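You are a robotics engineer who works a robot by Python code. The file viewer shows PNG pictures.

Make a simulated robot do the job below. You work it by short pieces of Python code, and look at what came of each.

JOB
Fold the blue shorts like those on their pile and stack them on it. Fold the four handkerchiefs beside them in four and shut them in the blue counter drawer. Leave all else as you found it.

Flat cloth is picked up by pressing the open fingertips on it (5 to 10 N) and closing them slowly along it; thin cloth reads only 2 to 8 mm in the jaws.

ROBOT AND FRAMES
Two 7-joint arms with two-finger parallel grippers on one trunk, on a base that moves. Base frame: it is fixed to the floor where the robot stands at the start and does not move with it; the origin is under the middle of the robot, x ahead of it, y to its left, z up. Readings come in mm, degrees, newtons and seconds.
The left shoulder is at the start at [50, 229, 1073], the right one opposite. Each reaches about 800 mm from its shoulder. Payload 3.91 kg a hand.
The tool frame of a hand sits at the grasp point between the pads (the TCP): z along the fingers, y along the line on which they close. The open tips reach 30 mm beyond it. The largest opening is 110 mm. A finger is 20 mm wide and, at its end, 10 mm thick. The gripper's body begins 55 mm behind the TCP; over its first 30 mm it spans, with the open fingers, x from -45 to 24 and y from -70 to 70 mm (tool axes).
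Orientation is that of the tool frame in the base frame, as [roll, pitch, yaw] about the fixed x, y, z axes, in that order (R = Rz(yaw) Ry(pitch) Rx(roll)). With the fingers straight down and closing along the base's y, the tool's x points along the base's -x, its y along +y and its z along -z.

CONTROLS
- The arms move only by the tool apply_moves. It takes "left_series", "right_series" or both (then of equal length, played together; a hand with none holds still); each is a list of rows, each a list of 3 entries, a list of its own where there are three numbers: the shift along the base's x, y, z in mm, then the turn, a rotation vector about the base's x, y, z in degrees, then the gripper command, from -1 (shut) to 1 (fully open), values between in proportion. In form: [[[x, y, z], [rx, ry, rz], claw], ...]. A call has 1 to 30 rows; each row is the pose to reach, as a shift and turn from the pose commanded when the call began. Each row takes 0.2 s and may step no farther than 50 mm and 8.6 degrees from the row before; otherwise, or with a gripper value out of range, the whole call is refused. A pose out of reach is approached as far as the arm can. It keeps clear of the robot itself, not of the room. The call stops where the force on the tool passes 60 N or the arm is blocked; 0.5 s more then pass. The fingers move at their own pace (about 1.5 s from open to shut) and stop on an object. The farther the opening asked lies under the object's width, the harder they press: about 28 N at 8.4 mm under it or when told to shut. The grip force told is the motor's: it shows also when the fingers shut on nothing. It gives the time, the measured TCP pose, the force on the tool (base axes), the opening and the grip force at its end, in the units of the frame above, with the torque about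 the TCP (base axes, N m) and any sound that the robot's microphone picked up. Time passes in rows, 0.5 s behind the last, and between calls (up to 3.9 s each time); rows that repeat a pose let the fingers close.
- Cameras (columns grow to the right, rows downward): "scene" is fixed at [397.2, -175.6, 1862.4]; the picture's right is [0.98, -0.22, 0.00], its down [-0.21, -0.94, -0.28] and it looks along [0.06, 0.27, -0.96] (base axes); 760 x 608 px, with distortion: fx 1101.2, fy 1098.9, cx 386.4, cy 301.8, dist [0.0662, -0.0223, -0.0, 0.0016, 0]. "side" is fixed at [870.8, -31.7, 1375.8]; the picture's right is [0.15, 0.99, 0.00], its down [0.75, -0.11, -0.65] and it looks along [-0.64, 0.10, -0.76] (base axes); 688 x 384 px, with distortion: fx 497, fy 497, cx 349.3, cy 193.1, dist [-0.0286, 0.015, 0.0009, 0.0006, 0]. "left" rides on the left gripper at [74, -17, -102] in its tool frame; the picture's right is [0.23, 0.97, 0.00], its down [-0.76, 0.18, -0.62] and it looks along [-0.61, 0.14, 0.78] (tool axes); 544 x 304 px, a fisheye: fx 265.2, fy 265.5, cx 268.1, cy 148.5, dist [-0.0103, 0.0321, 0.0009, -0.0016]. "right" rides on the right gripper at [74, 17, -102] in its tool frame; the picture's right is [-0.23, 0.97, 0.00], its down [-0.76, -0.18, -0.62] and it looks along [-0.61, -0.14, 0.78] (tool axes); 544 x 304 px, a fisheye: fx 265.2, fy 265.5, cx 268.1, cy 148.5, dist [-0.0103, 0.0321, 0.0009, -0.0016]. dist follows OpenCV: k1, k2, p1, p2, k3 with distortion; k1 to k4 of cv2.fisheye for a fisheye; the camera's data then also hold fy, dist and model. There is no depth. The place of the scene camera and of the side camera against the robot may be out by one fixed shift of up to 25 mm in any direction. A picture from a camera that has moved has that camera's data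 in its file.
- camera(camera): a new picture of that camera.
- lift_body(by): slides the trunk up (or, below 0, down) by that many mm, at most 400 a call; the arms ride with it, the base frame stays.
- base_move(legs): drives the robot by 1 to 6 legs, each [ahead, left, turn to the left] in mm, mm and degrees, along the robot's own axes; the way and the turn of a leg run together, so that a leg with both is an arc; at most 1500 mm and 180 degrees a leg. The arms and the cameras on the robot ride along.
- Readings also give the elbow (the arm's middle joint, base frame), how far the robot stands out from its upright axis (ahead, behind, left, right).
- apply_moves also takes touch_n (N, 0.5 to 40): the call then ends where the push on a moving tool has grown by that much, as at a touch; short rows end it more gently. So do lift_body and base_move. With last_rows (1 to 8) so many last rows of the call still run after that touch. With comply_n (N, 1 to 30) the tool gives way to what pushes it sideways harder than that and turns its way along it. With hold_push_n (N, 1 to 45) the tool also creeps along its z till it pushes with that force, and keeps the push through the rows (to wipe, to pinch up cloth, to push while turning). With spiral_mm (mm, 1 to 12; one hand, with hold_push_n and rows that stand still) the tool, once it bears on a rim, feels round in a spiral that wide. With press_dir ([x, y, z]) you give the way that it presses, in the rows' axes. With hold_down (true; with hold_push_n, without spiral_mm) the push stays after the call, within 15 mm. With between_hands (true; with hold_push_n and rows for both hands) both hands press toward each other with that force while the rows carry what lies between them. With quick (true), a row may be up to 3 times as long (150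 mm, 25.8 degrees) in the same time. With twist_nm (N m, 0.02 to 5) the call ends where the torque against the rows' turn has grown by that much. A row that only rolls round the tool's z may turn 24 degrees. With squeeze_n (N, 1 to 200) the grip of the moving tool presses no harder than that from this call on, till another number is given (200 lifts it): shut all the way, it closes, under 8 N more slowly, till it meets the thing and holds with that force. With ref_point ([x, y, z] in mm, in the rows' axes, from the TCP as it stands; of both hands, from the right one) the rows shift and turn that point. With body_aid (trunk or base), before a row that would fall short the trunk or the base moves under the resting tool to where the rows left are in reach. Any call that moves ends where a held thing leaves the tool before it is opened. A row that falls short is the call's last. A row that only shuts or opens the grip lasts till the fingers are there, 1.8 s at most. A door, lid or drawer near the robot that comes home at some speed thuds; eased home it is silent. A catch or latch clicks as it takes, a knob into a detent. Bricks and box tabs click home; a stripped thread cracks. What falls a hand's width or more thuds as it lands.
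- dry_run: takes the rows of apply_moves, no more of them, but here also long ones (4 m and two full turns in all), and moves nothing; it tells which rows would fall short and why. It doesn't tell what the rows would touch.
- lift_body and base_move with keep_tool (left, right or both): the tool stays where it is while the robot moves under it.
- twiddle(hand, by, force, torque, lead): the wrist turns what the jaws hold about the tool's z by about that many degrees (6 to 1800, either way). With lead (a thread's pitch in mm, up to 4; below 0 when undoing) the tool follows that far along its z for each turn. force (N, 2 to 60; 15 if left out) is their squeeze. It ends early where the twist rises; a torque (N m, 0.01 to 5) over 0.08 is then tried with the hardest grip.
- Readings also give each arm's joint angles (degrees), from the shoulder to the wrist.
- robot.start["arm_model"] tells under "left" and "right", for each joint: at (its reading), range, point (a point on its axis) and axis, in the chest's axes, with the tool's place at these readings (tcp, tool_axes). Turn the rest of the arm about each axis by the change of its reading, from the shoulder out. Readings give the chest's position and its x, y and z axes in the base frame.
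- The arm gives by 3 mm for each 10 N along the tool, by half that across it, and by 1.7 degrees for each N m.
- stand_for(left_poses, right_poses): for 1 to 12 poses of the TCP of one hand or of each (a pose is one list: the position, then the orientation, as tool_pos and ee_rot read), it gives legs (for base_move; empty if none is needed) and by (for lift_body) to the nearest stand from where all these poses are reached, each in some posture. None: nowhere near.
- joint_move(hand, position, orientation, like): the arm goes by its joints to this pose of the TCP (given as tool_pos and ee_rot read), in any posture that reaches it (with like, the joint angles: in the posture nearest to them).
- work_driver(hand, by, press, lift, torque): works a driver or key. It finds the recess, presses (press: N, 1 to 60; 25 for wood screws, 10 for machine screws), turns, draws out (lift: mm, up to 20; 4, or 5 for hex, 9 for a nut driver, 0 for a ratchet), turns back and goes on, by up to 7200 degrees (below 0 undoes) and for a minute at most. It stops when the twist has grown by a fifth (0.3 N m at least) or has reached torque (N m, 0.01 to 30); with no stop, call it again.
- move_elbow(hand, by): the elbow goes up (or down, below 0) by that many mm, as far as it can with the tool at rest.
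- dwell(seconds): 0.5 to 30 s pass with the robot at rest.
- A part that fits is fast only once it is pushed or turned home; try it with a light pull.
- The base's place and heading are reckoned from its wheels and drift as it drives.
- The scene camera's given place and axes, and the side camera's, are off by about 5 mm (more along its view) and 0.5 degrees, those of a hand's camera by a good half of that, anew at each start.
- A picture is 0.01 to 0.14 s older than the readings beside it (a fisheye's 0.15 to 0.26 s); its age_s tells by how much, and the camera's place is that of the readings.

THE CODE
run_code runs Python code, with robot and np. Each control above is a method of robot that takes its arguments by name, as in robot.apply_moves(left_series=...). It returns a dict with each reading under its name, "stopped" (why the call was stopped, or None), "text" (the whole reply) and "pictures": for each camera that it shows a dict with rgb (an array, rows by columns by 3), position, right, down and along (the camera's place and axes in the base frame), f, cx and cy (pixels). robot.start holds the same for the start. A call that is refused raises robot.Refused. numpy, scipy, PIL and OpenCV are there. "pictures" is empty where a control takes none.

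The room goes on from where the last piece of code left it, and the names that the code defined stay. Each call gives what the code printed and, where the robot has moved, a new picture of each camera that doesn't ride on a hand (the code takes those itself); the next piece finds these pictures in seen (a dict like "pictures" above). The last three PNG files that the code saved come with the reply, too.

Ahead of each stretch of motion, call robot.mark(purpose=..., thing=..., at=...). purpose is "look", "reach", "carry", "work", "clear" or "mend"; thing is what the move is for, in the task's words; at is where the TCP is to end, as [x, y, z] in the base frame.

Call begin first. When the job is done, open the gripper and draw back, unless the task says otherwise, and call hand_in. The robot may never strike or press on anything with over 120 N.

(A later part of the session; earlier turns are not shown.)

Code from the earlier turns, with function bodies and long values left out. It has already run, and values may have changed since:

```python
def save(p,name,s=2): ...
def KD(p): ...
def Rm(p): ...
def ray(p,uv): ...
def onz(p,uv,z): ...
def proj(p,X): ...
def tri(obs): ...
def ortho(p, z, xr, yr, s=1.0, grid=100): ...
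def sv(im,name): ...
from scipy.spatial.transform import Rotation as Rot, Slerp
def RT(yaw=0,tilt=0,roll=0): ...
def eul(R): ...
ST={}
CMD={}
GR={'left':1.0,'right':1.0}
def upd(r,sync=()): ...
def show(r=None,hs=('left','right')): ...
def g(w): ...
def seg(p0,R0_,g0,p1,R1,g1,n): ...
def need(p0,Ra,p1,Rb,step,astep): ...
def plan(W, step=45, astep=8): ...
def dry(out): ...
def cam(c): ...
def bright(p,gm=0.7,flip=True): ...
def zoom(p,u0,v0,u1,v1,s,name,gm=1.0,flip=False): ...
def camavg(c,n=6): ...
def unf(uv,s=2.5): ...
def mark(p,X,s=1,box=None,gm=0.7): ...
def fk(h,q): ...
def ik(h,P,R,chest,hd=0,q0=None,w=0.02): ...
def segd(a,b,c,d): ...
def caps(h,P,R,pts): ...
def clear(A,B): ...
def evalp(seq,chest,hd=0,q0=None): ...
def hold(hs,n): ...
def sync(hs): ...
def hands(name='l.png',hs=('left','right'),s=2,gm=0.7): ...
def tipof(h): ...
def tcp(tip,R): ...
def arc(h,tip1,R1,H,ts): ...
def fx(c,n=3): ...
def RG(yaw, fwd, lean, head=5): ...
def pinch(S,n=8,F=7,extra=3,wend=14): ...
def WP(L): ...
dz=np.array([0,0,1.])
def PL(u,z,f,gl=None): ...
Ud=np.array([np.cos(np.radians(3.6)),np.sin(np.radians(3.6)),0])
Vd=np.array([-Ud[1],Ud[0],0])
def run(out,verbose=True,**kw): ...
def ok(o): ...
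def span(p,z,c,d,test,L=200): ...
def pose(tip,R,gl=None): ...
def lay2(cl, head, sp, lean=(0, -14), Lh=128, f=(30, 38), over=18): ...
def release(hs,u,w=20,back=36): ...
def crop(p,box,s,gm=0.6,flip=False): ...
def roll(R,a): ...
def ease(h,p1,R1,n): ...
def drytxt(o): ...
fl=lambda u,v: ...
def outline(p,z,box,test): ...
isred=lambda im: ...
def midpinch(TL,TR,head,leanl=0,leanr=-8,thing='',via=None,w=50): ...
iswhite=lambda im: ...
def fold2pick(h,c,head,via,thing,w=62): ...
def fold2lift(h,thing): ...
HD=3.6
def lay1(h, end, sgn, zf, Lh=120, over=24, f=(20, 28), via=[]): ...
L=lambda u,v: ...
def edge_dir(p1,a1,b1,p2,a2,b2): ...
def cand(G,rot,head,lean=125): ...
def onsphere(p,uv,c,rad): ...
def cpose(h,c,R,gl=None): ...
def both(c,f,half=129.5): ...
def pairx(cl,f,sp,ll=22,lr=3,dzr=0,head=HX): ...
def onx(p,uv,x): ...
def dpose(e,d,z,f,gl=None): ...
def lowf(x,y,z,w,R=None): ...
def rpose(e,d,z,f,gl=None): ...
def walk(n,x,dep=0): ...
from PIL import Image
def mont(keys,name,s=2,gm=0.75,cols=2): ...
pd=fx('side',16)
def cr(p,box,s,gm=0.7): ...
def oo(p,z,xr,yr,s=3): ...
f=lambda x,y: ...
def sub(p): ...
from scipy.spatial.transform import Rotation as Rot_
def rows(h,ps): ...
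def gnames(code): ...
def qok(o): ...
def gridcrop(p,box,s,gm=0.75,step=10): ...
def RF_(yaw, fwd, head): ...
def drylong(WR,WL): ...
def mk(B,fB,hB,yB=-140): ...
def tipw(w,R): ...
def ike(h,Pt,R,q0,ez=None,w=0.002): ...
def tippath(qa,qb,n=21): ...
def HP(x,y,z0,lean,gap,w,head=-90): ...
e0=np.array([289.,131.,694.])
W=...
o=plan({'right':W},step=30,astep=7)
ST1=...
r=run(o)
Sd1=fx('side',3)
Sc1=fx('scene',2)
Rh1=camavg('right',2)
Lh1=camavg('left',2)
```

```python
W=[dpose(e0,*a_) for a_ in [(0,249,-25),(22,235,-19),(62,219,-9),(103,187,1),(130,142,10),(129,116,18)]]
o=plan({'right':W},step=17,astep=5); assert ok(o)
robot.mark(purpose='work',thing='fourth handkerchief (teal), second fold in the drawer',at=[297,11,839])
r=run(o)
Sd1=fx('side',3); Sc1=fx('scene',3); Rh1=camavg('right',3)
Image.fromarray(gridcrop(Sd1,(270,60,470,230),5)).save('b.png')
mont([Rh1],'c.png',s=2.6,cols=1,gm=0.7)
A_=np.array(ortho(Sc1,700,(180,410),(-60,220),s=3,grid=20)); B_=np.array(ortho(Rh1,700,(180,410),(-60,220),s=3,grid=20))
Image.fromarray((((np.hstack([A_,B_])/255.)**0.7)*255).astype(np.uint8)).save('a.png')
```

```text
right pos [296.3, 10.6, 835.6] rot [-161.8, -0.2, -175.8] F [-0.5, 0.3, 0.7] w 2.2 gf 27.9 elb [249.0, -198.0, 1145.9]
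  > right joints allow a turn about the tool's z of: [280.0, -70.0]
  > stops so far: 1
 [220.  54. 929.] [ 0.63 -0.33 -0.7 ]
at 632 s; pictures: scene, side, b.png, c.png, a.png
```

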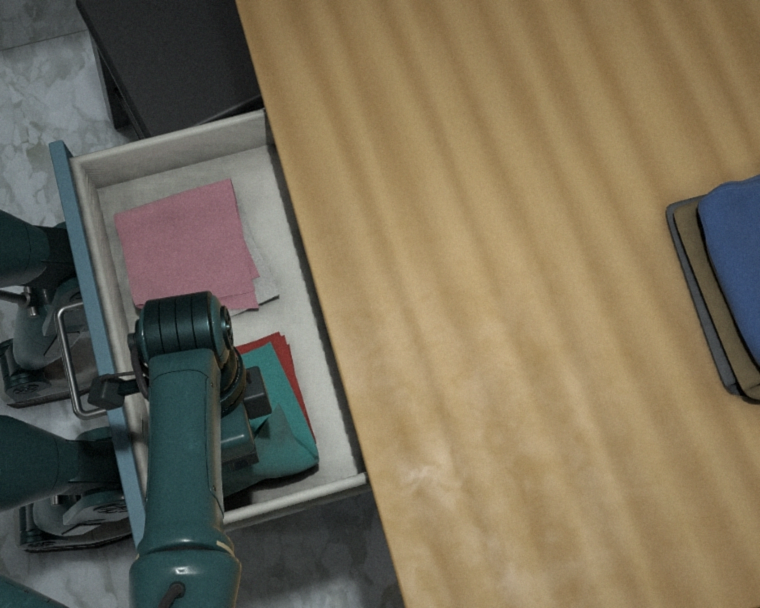

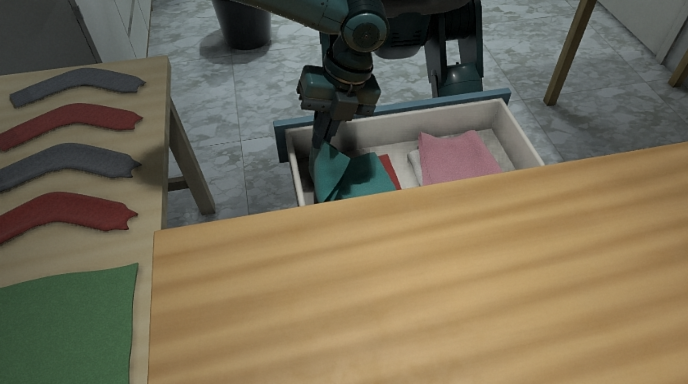

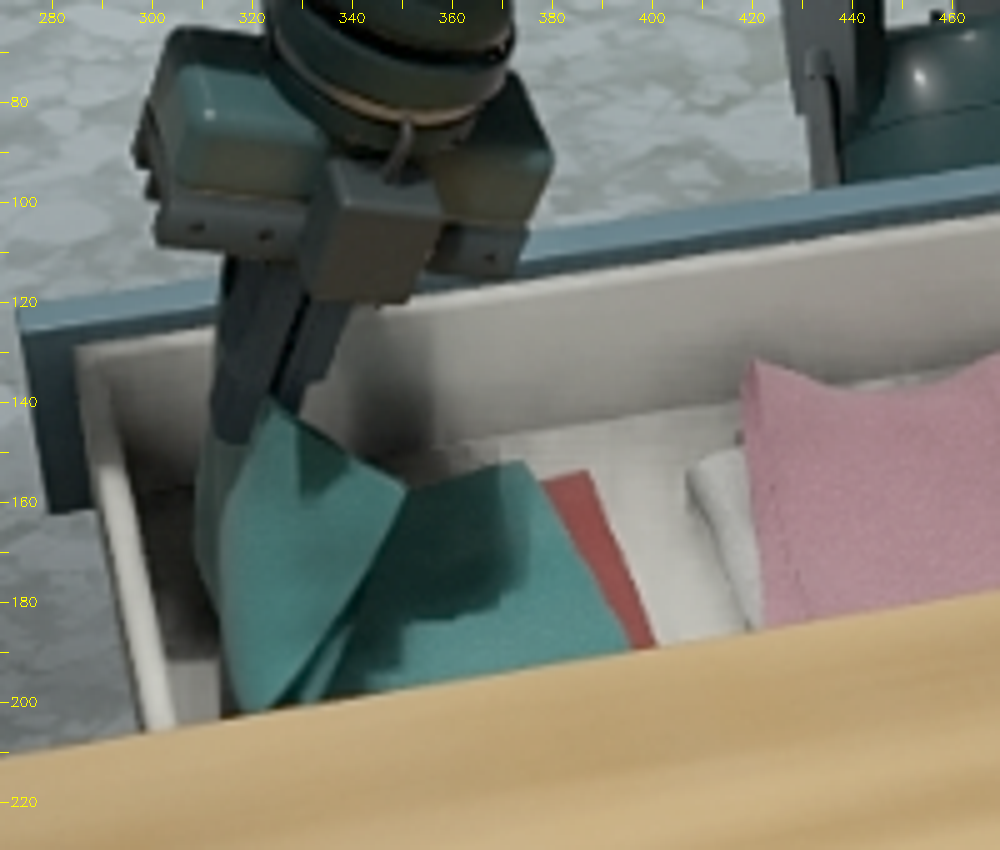

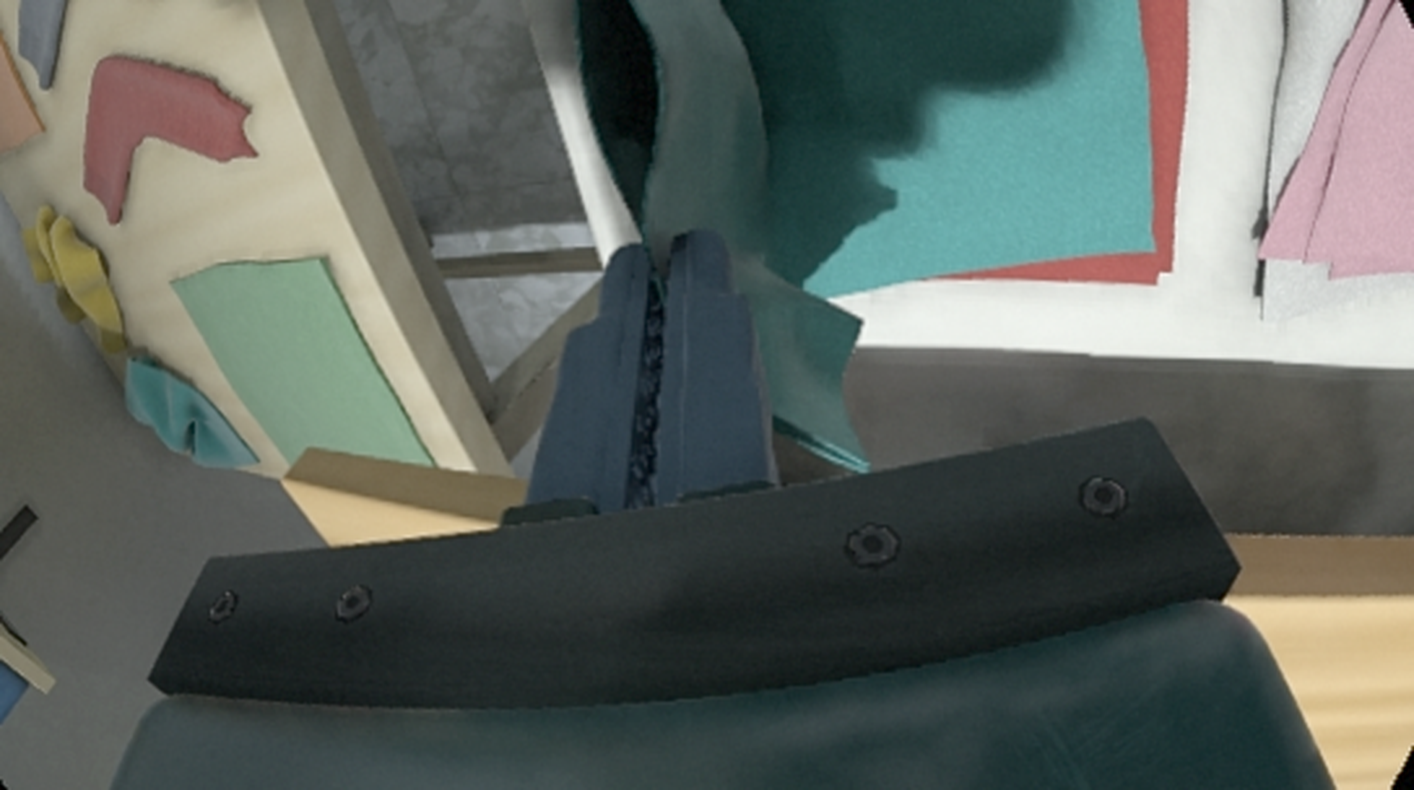

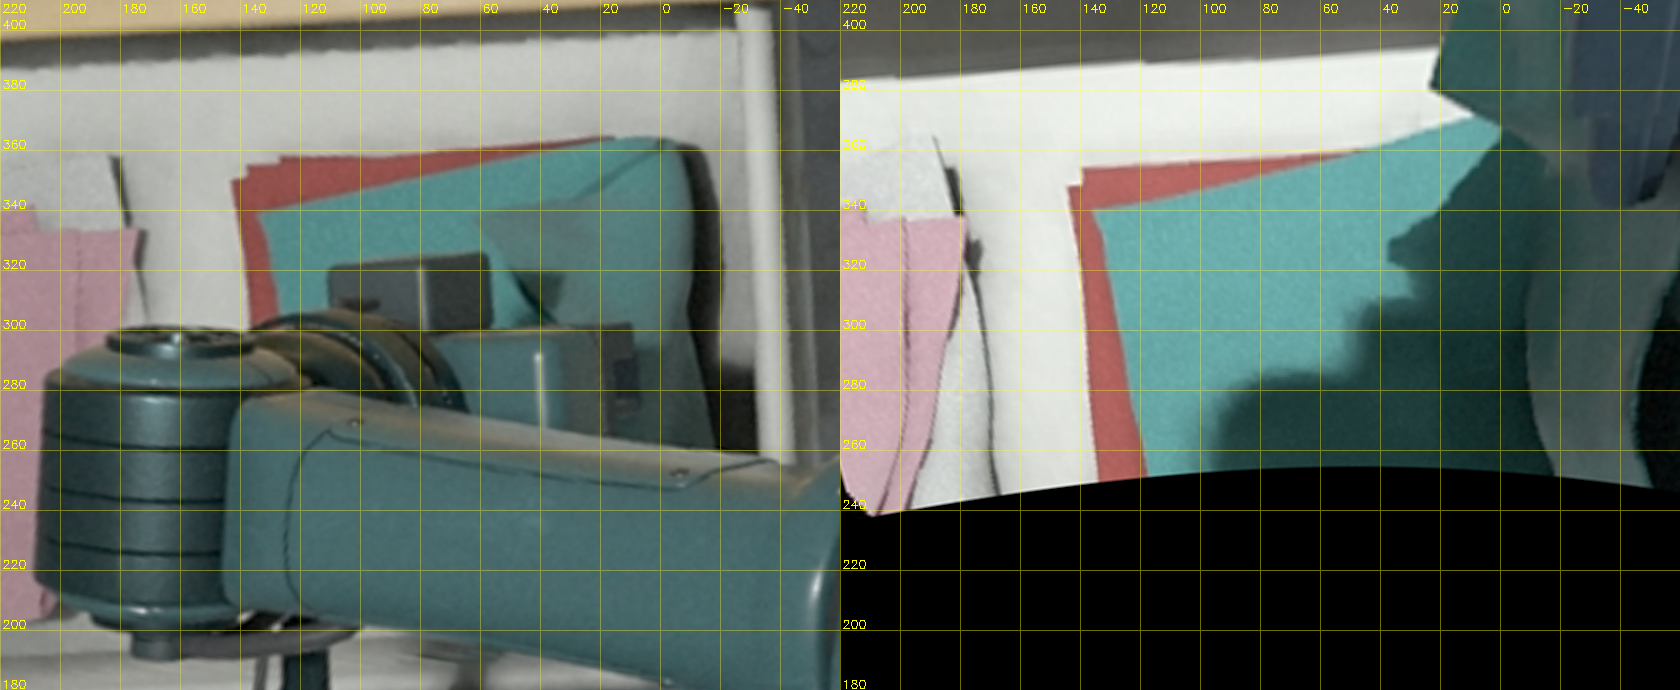

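```python
def dp(e,d,z,f_,hd):
    V_=np.array([-np.sin(np.radians(hd)),np.cos(np.radians(hd)),0])
    R=Rot_.from_euler('z',hd-HD,degrees=True)*dpose(e,0,0,f_)[1]
    return pose(e-d*V_+[0,0,z],R)
e1=np.array([275.5,122.5,694.])
W=[dp(e1,*a_) for a_ in [(86,101,26,8),(51,77,32,10.5),(30,46,36,11.2),(22,24,38,11.2),(22,17,38,11.2)]]
o=plan({'right':W},step=15,astep=4); assert ok(o)
robot.mark(purpose='work',thing='fourth handkerchief (teal), second fold in the drawer',at=[276,119,735])
r=run(o)
Sd1=fx('side',3); Sc1=fx('scene',3); Rh1=camavg('right',3)
Image.fromarray(gridcrop(Sd1,(270,60,470,230),5)).save('b.png')
mont([Rh1],'c.png',s=2.6,cols=1,gm=0.7)
A_=np.array(ortho(Sc1,700,(180,410),(-60,220),s=3.5,grid=20))
Image.fromarray((((A_/255.)**0.7)*255).astype(np.uint8)).save('a.png')
```

```text
right pos [275.9, 118.2, 732.0] rot [-141.7, -0.2, -168.1] F [-0.8, 0.3, 0.8] w 2.2 gf 28.5 elb [308.0, -6.9, 1051.8]
  > right joints allow a turn about the tool's z of: [270.0, -90.0]
  > stops so far: 1
 [188. 179. 803.] [ 0.71 -0.46 -0.53]
at 635 s; pictures: scene, side, b.png, c.png, a.png
```

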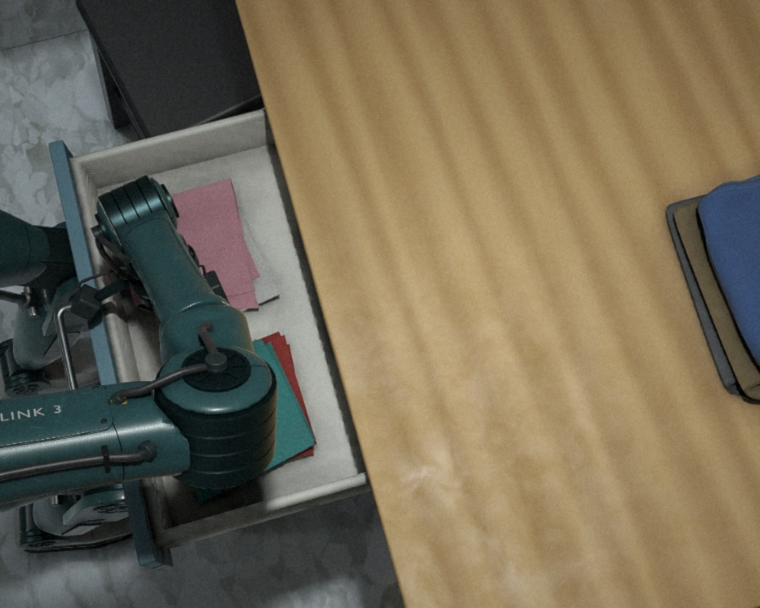

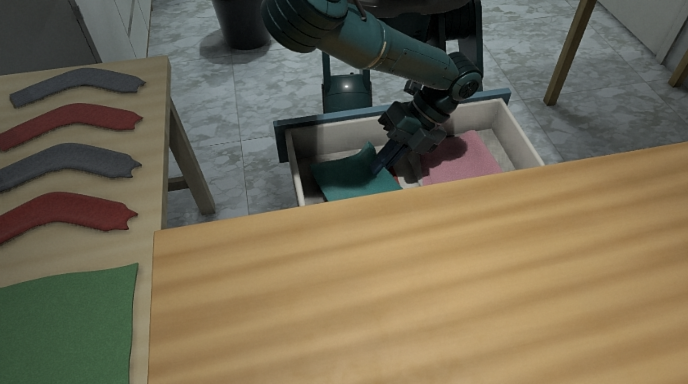

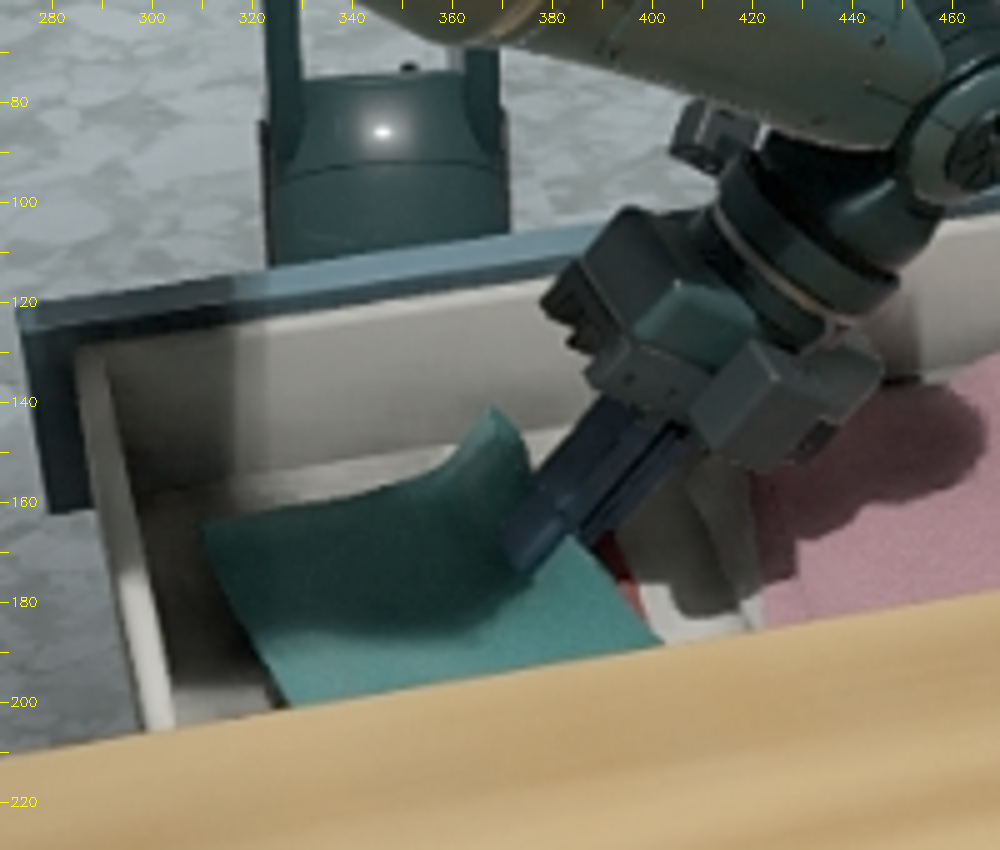

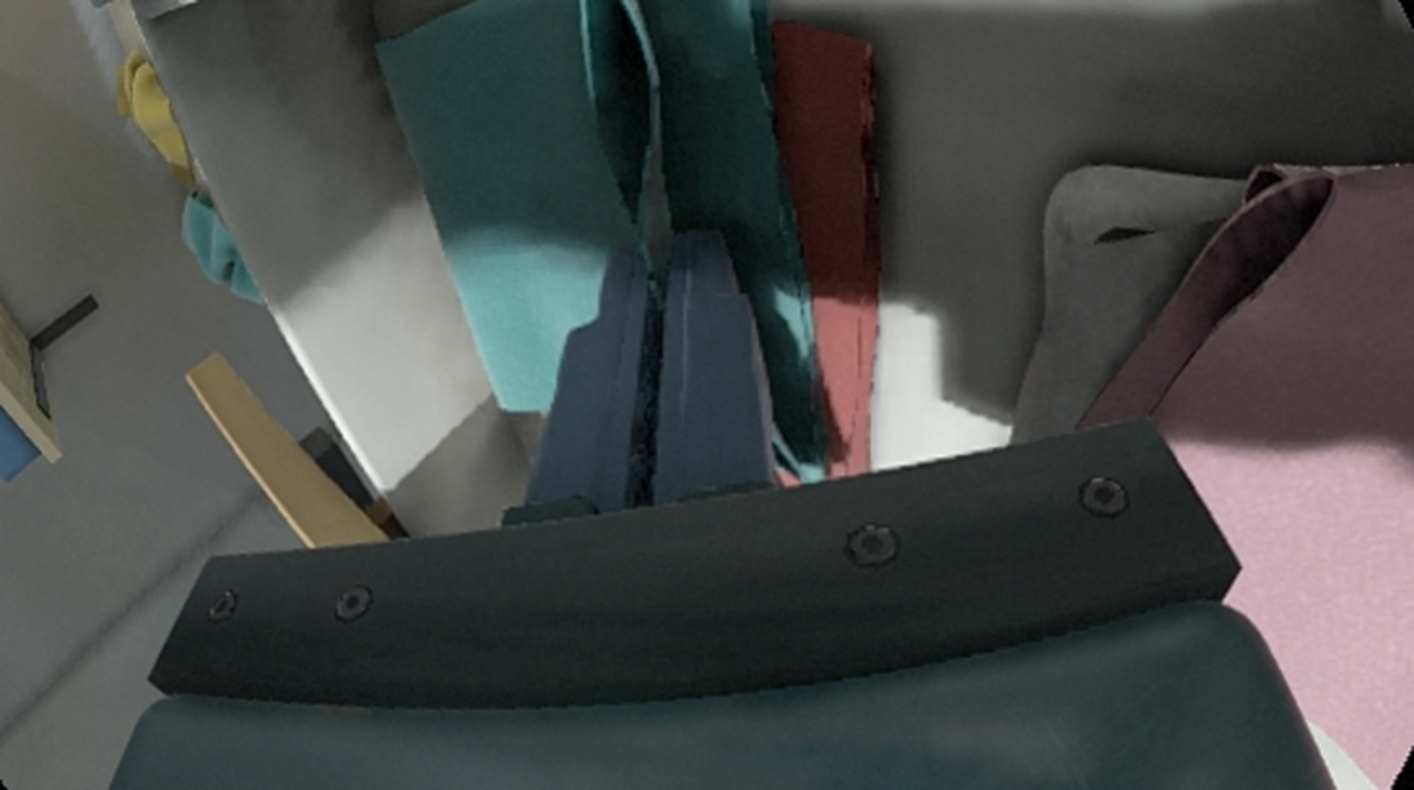

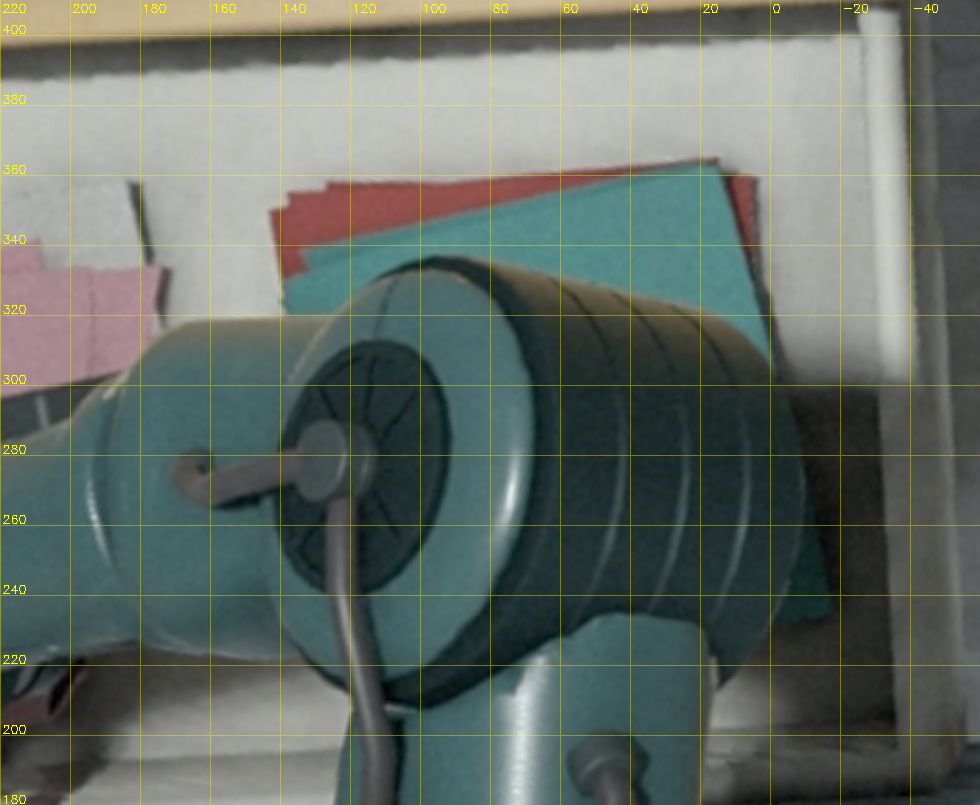

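```python
import inspect
print(CMD,GR)
a=fx('scene',3); b=fx('side',3); c=cam('right')
sv(a['rgb'],'a.png'); sv(b['rgb'],'b.png'); sv(c['rgb'],'c.png')
```

```text
{'left': (array([ 485.73267221,  532.98801509, 1019.54423259]), Rotation.from_matrix(array([[ 5.73576436e-01,  8.06707284e-01,  1.42244260e-01],
                            [ 8.19152044e-01, -5.64862521e-01, -9.96005029e-02],
                            [-2.77555756e-17,  1.73648178e-01, -9.84807753e-01]]))), 'right': (array([276.18567751, 119.03707553, 734.64032261]), Rotation.from_matrix(array([[-9.80955155e-01, -1.53058757e-01,  1.19582607e-01],
                            [-1.94234351e-01,  7.73003211e-01, -6.03936298e-01],
                            [-6.93889390e-18, -6.15661475e-01, -7.88010754e-01]])))} {'left': -0.4545454545454546, 'right': -1.0}
at 635 s; pictures: a.png, b.png, c.png
```

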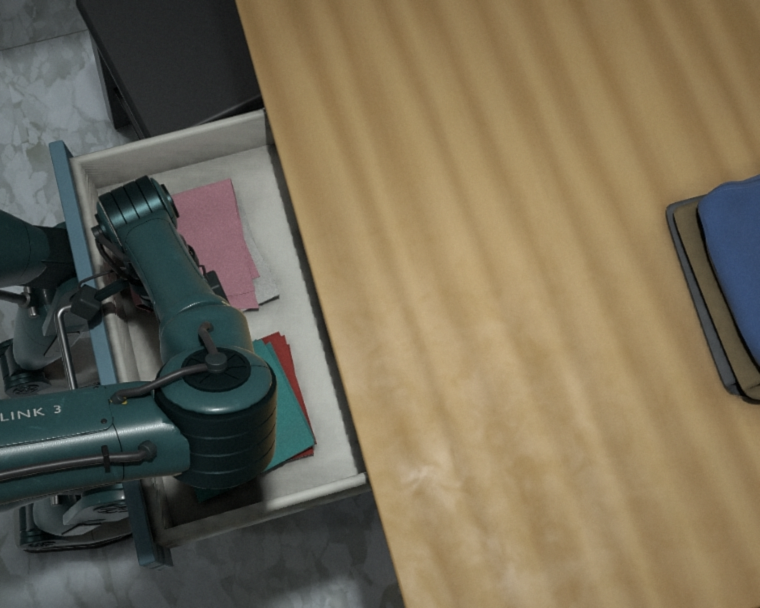

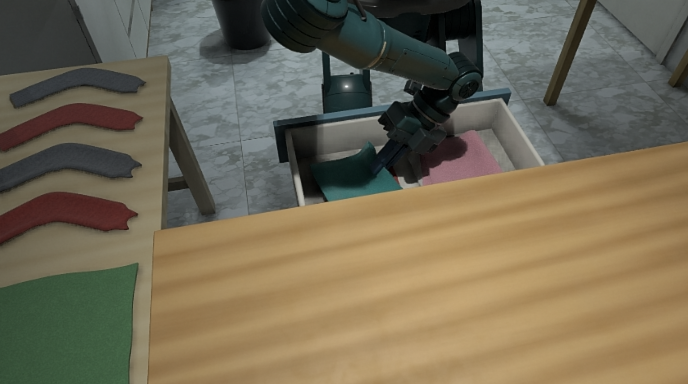

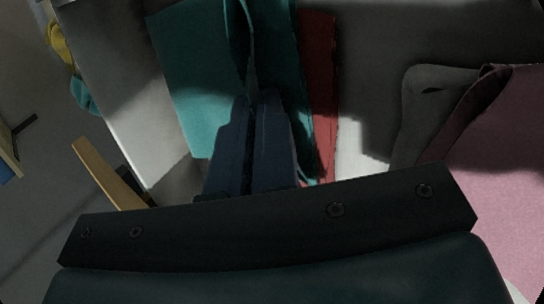

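```python
u=np.array([0.194,-0.981,0])
o=release(('right',),u,w=14,back=27)
p,R,gg=o['right'][-1]
o['right']+= [(p-u*6+dz*20,R,gg),(p-u*10+dz*50,R,gg),(p-u*10+dz*85,R,gg)]
print([np.round(x[0]) for x in o['right']]); print(ok(o))
robot.mark(purpose='clear',thing='teal handkerchief',at=list(map(float,o['right'][-1][0])))
r=run(o)
a=fx('scene',3); b=fx('side',3); c=cam('right')
sv(cr(a,(60,100,420,580),2,0.8),'a.png'); sv(cr(b,(250,60,570,240),3,0.8),'b.png'); sv(c['rgb'],'c.png')
```

```text
[array([277., 117., 736.]), array([277., 115., 738.]), array([277., 115., 738.]), array([275., 124., 743.]), array([274., 132., 748.]), array([272., 141., 753.]), array([271., 147., 773.]), array([270., 151., 803.]), array([270., 151., 838.])]
True
right pos [269.6, 150.4, 835.7] rot [-141.9, -0.2, -168.0] F [-0.9, 0.2, 1.0] w 14.3 gf 0.2 elb [318.1, 8.9, 1124.1]
  > right joints allow a turn about the tool's z of: [250.0, -90.0]
  > stops so far: 1
at 637 s; pictures: scene, side, a.png, b.png, c.png
```

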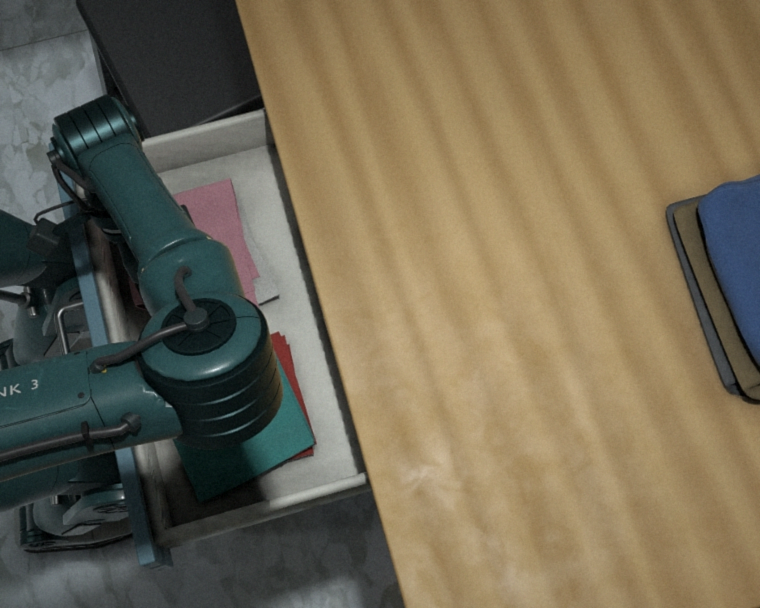

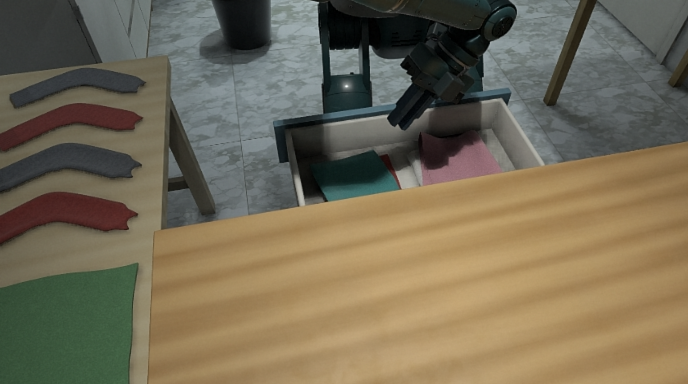

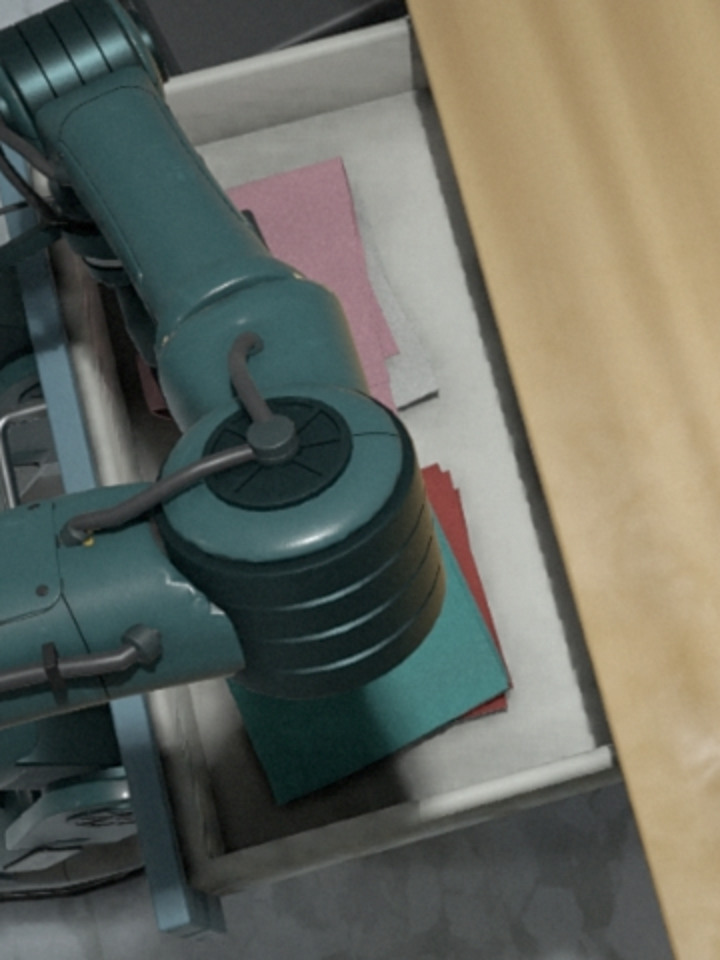

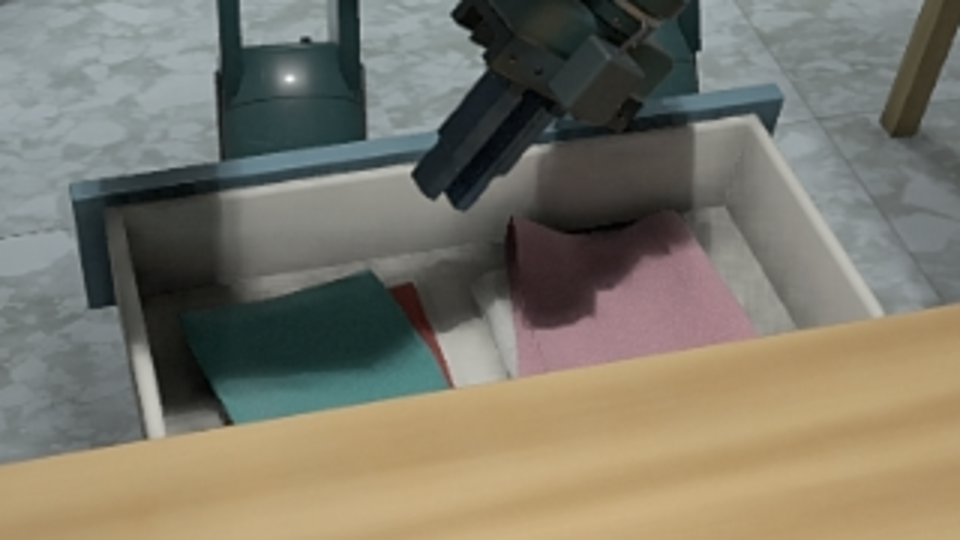

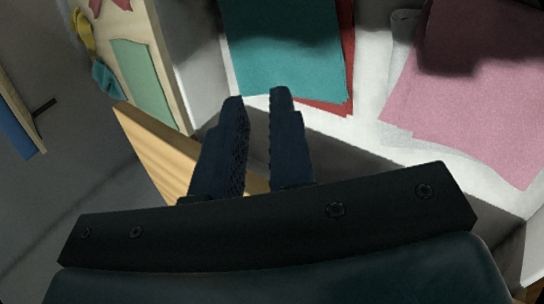

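```python
P=robot.start['pictures']; print(list(P))
sv(P['scene']['rgb'],'a.png'); sv(P['side']['rgb'],'b.png')
l=cam('left')
mont([P['left'],P['right'],l,cam('right')],'c.png',1.5,0.8,2)
print({k:(np.round(v,1) if not isinstance(v,(str,dict,type(None))) else v) for k,v in ST.items() if k not in('text','pictures','arm_model')})
```

```text
['scene', 'right', 'left', 'side']
 [ 321.  205. 1049.] [ 0.6   0.15 -0.78]
 [ 323. -117. 1084.] [ 0.61 -0.14 -0.78]
 [ 500.  612. 1113.] [-0.13 -0.66 -0.74]
 [182. 211. 907.] [ 0.71 -0.46 -0.53]
{'stopped': None, 'clock': np.float64(637.2), 'left_tool_pos': array([ 485.6,  533.5, 1016.3]), 'left_ee_rot': array([1.701e+02, 1.000e-01, 5.480e+01]), 'left_force': array([-0.3, -0.6,  0. ]), 'left_moment': array([ 0.1, -0. ,  0. ]), 'left_gripper_width': np.float64(31.1), 'left_grip_force': np.float64(0.0), 'left_joint angles': array([ 110.2,   54.3, -106.5,   88.1,  102.2,  -80.5,  -93.1]), 'left_elbow': array([ 195.,  696., 1197.]), 'right_tool_pos': array([269.6, 150.4, 835.7]), 'right_ee_rot': array([-141.9,   -0.2, -168. ]), 'right_force': array([-0.9,  0.2,  1. ]), 'right_moment': array([ 0.1, -0.1,  0. ]), 'right_gripper_width': np.float64(14.3), 'right_grip_force': np.float64(0.2), 'right_joint angles': array([  89.8,    1.1, -118.6,  108.7,  -94.9,  100.9,  -82.8]), 'right_elbow': array([ 318.1,    8.9, 1124.1]), "right joints allow a turn about the tool's z of": array([250., -90.]), 'trunk travel left (down, up)': array([-353.,  150.]), 'robot x, y, heading': array([-40.8, 226.6,  -0.3]), 'stands out': array([580., 300., 540., 300.]), 'chest position': array([ -41.8,  226.4, 1134.4]), 'chest axes': array([[ 1., -0.,  0.],
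       [ 0.,  1.,  0.],
       [ 0.,  0.,  1.]]), 'stops so far': np.int64(1)}
at 637 s; pictures: a.png, b.png, c.png
```

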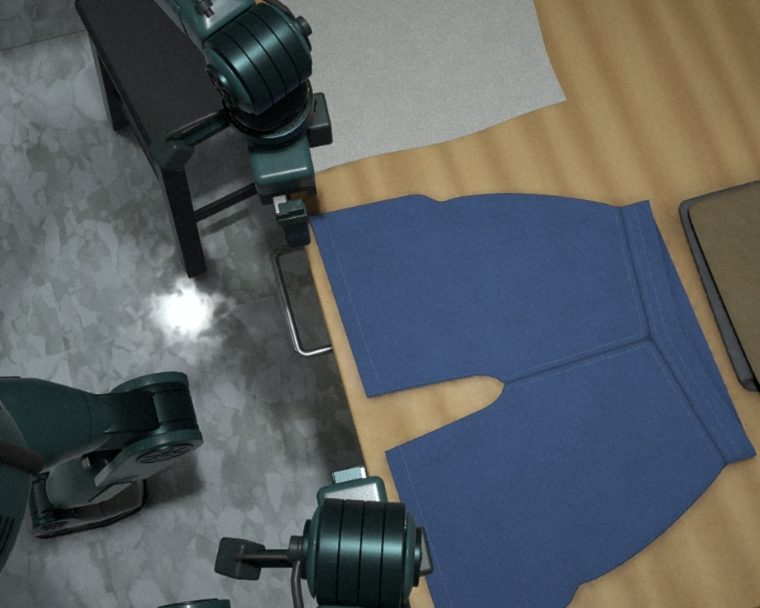

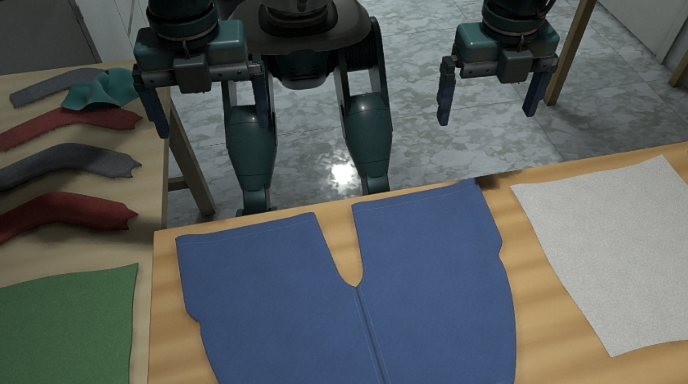

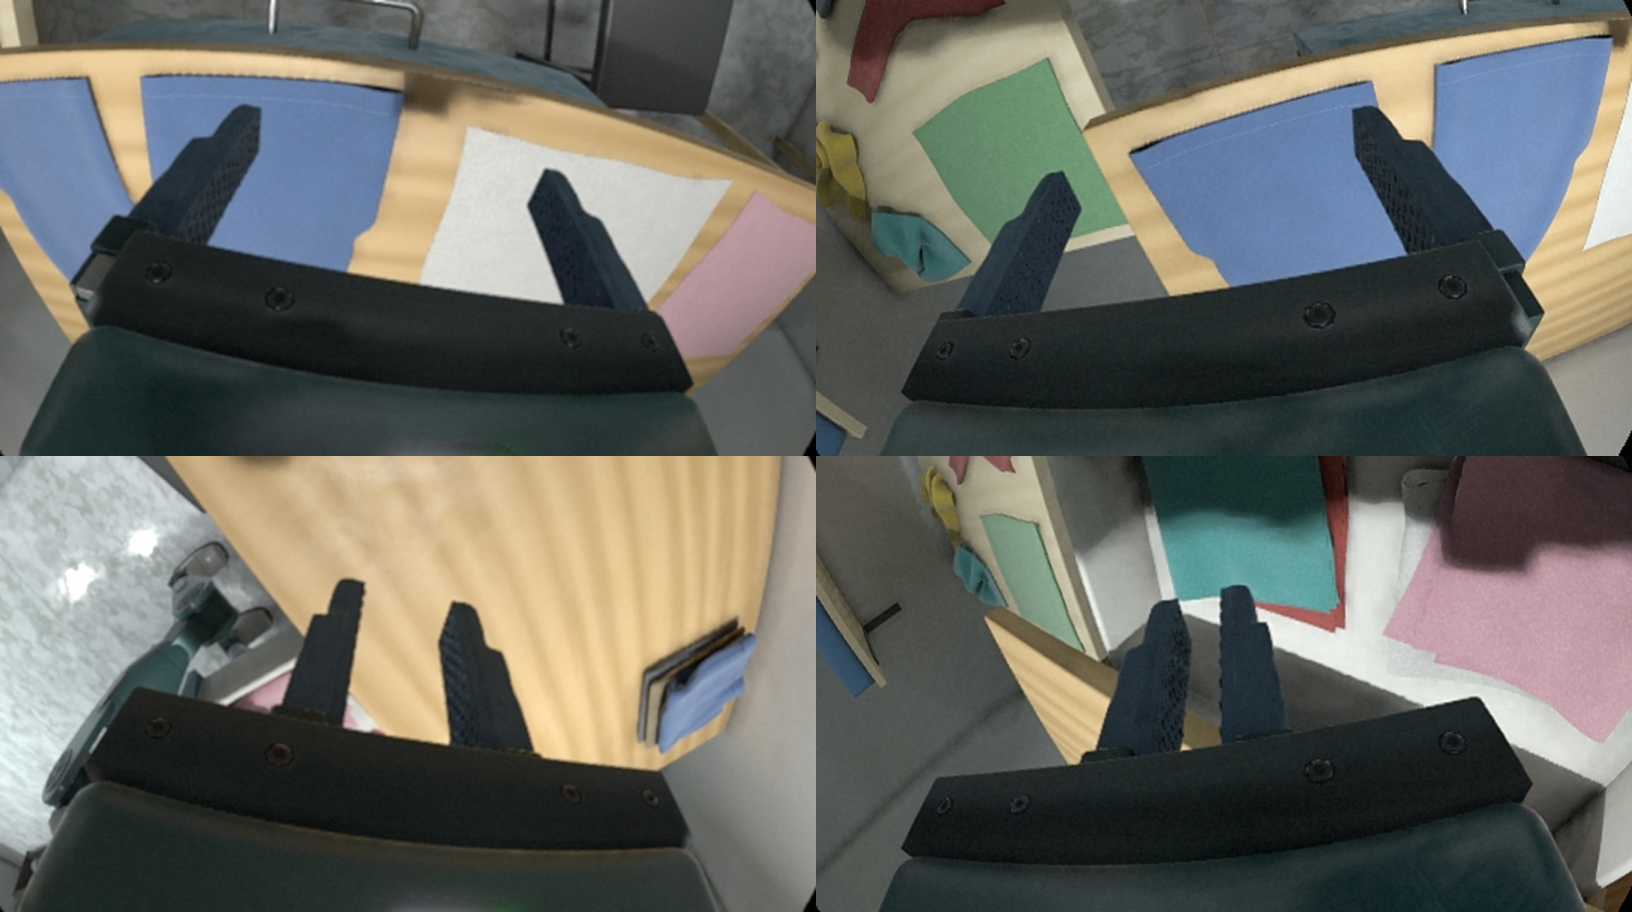

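```python
a=fx('scene',4); b=fx('side',4)
sv(ortho(a,763,(50,450),(-120,450),2,50),'a.png')
for uv in [(49,143),(63,141),(140,567),(157,564)]: print(uv,np.round(onz(a,uv,763)))
for uv in [(274,121),(276,128),(510,88),(511,94)]: print(uv,np.round(onz(b,uv,763)))
print(Ud,Vd,HD)
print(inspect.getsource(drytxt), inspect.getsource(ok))
ch=np.array(ST['chest position'])
q0={h:np.array(ST[h+'_joint angles']) for h in('left','right')}
print(np.round(RG(-180,0,38,11.2).as_matrix(),2))
for lean in (30,15,0,-15,-25):
  for fwd in (0,15):
    R=RG(-180,fwd,lean,HD)
    print(lean,fwd,end=' ')
    evalp([{'right':(tcp(np.array([150,50,738.]),R),R)}],ch,0,q0)
```

```text
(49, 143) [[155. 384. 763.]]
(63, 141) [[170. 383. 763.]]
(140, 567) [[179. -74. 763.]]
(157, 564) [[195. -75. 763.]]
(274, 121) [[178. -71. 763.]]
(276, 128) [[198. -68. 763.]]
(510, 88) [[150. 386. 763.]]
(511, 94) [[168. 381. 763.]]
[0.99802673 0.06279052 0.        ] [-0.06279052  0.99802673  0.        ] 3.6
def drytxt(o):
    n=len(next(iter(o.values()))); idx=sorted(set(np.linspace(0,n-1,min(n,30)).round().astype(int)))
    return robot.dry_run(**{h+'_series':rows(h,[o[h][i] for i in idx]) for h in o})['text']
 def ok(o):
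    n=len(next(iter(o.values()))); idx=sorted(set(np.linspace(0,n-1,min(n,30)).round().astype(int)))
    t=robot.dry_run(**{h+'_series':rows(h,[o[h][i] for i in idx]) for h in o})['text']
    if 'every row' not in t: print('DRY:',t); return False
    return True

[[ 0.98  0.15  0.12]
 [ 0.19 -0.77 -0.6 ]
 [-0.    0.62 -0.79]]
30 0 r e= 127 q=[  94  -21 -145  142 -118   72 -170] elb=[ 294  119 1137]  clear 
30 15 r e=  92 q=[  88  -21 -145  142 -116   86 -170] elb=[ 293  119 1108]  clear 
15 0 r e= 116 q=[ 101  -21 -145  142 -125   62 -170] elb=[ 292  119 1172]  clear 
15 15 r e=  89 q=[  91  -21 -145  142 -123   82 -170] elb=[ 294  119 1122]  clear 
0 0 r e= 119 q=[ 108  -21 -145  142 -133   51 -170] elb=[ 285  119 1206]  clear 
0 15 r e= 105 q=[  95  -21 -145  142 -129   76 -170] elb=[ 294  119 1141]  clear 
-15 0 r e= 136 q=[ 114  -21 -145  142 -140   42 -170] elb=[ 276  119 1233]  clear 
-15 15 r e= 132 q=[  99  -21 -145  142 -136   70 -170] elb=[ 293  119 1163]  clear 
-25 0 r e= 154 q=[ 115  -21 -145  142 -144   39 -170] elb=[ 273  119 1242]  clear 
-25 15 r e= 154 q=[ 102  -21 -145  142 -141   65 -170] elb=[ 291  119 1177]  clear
at 637 s; pictures: a.png
```

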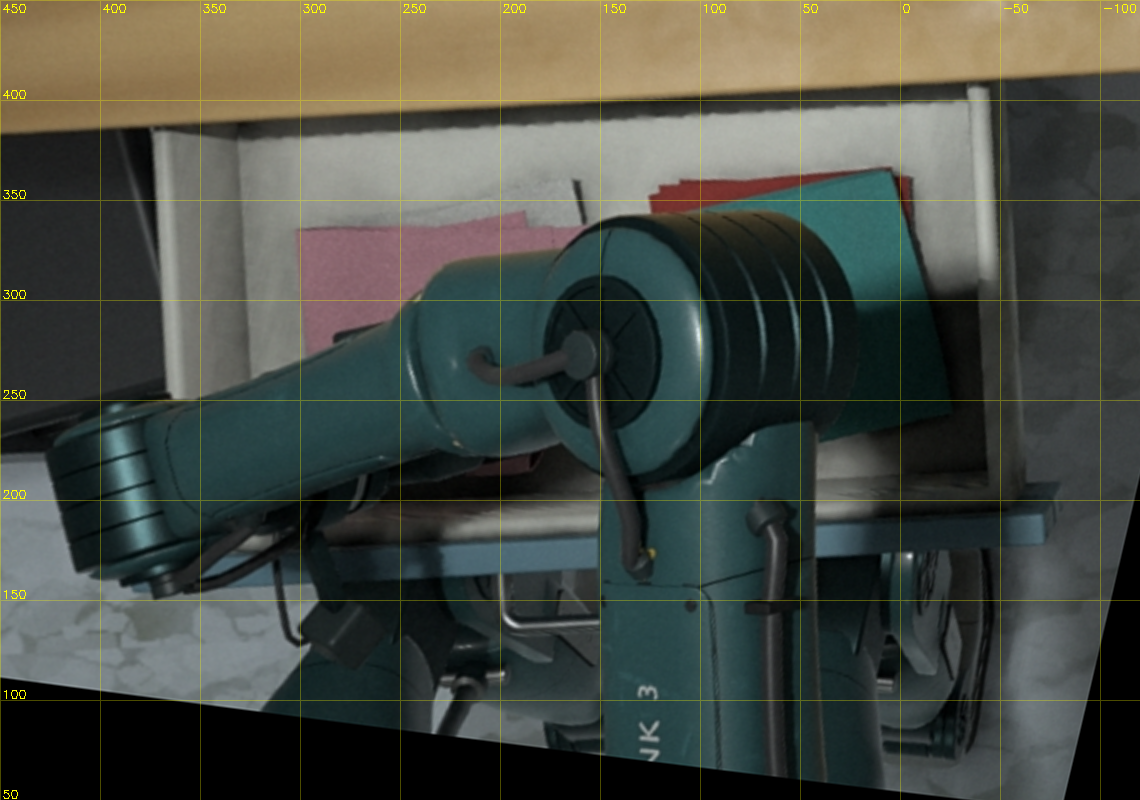

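```python
print(np.round(RG(0,0,38,11.2).as_matrix(),2))
def pushpath(y0,z0,R0_,R1_,gap=24):
    f=np.array([171.-(y0-50)*0.063,y0,z0])
    s=f-Ud*gap
    t0=tipof('right')
    W=[pose(np.array([(t0[0]+s[0])/2-10,(t0[1]+s[1])/2,808]),Rot.from_rotvec(0.55*(R0_*CMD['right'][1].inv()).as_rotvec())*CMD['right'][1]),
       pose(s+dz*55+Ud*2,R0_),pose(s,R0_),pose(f+Ud*60,R0_),pose(f+Ud*200,R1_),pose(f+Ud*228,R1_)]
    return W
for y0,lean,fwd in [(70,30,0),(70,20,0),(50,10,0),(20,0,0),(40,-20,0),(60,-30,5),(70,30,12),(40,-25,15)]:
    R=RG(0,fwd,lean,HD); R1=RG(0,25,lean/2,HD)
    W=pushpath(y0,738,R,R1)
    print('---',y0,lean,fwd)
    evalp([{'right':(w[0],w[1])} for w in (W[1],W[2],W[5])],ch,0,q0)
    o=plan({'right':W}); print(len(o['right']),drytxt(o)[:400])
```

```text
[[-0.98 -0.15  0.12]
 [-0.19  0.77 -0.6 ]
 [ 0.   -0.62 -0.79]]
--- 70 30 0
r e=   0 q=[  83   11 -123  135 -102   96  -55] elb=[ 312  -46 1088]  clear 
r e=   0 q=[  77    9 -130  128 -111   92  -56] elb=[ 306  -38 1054]  clear 
r e=   0 q=[  90   20 -131  109 -131   70  -73] elb=[ 304  -96 1122]  clear 
13 right hand would fall short: row 3, 4, 5, 6 (row 3: the arm would meet the robot's body; short by 4.0 mm and 0.0 degrees; another posture of the arm reaches the last pose; with body_aid the robot looks for a place from which the rows are in reach)
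--- 70 20 0
r e=   0 q=[  84   20 -122  141 -111   91  -58] elb=[ 302  -95 1091]  clear 
r e=   0 q=[  77   19 -129  134 -120   88  -59] elb=[ 297  -88 1057]  clear 
r e=   0 q=[  88   26 -129  112 -136   67  -76] elb=[ 293 -125 1113]  clear 
13 right hand would fall short: row 4, 5, 6 (row 4: the arm would meet the robot's body; short by 34.0 mm and 5.0 degrees; another posture of the arm reaches the last pose; with body_aid the robot looks for a place from which the rows are in reach)
--- 50 10 0
r e=  23 q=[  89   31 -127  142 -114   79  -68] elb=[ 282 -149 1117]  clear 
r e=   0 q=[  81   32 -134  141 -131   77  -64] elb=[ 274 -155 1080]  clear 
r e=   0 q=[  90   33 -131  114 -139   60  -78] elb=[ 276 -159 1120]  clear 
13 right hand would fall short: row 4, 5, 6 (row 4: the arm would meet the robot's body; short by 34.0 mm and 6.0 degrees; another posture of the arm reaches the last pose; with body_aid the robot looks for a place from which the rows are in reach)
--- 20 0 0
r e=  38 q=[  97   51 -138  142 -115   62  -89] elb=[ 216 -234 1146]  clear 
r e=   9 q=[  87   50 -142  142 -137   62  -78] elb=[ 217 -231 1107]  clear 
r e=   0 q=[  91   42 -133  115 -142   51  -83] elb=[ 249 -198 1126]  clear 
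15 right hand would fall short: row 5, 6, 7, 8 (row 5: joint 4 at its end (1 is at the shoulder); short by 25.0 mm and 5.0 degrees; another posture of the arm reaches the last pose; with body_aid the robot looks for a place from which the rows are in reach)
--- 40 -20 0
r e=  27 q=[  87   77 -130  142 -111   47 -120] elb=[  94 -301 1117]  clear 
r e=   0 q=[  75   73 -130  141 -135   44 -104] elb=[ 108 -294 1094]  clear 
r e=   0 q=[  79   51 -117  115 -141   45  -97] elb=[ 213 -231 1085]  clear 
18 right hand would fall short: row 6, 7, 8, 9, 10, 11 (row 6: joint 4 at its end (1 is at the shoulder); short by 6.0 mm and 2.0 degrees; another posture of the arm reaches the last pose; with body_aid the robot looks for a place from which the rows are in reach)
--- 60 -30 5
r e=  23 q=[  83   82 -133  142 -113   33 -129] elb=[  63 -308 1114]  clear 
r e=   0 q=[  68   76 -129  140 -141   30 -107] elb=[  85 -300 1090]  clear 
r e=   0 q=[  76   51 -115  114 -140   41 -100] elb=[ 211 -231 1077]  clear 
18 right hand would fall short: row 6, 7, 8, 9, 10, 11 (row 6: joint 4 at its end (1 is at the shoulder); short by 17.0 mm and 7.0 degrees; another posture of the arm reaches the last pose; with body_aid the robot looks for a place from which the rows are in reach)
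--- 70 30 12
r e=   0 q=[  80    6 -126  138 -111  103  -40] elb=[ 312  -18 1071]  clear 
r e=   0 q=[  75    4 -133  131 -119   99  -41] elb=[ 304  -12 1039]  clear 
r e=   0 q=[  92   19 -133  109 -131   69  -71] elb=[ 306  -90 1130]  clear 
12 right hand would fall short: row 3, 4, 5, 6, 7 (row 3: the arm would meet the robot's body; short by 23.0 mm and 3.0 degrees; another posture of the arm reaches the last pose; with body_aid the robot looks for a place from which the rows are in reach)
--- 40 -25 15
r e=  41 q=[  79   90 -135  142 -128   27 -131] elb=[  21 -313 1118]  clear 
r e=   5 q=[  34   83 -100  142 -162   33 -103] elb=[  38 -308 1084]  clear 
r e=   0 q=[  57   55  -91  114 -138   51 -113] elb=[ 171 -246 1030]  clear 
17 right hand would fall short: row 5, 6, 7, 8, 9, 10, 11, 12, 13 (row 5: joint 4 at its end (1 is at the shoulder); short by 9.0 mm and 3.0 degrees; another posture of the arm reaches the last pose; with body_aid the robot looks for a place from which the rows are in reach)
at 637 s; pictures: scene, side
```

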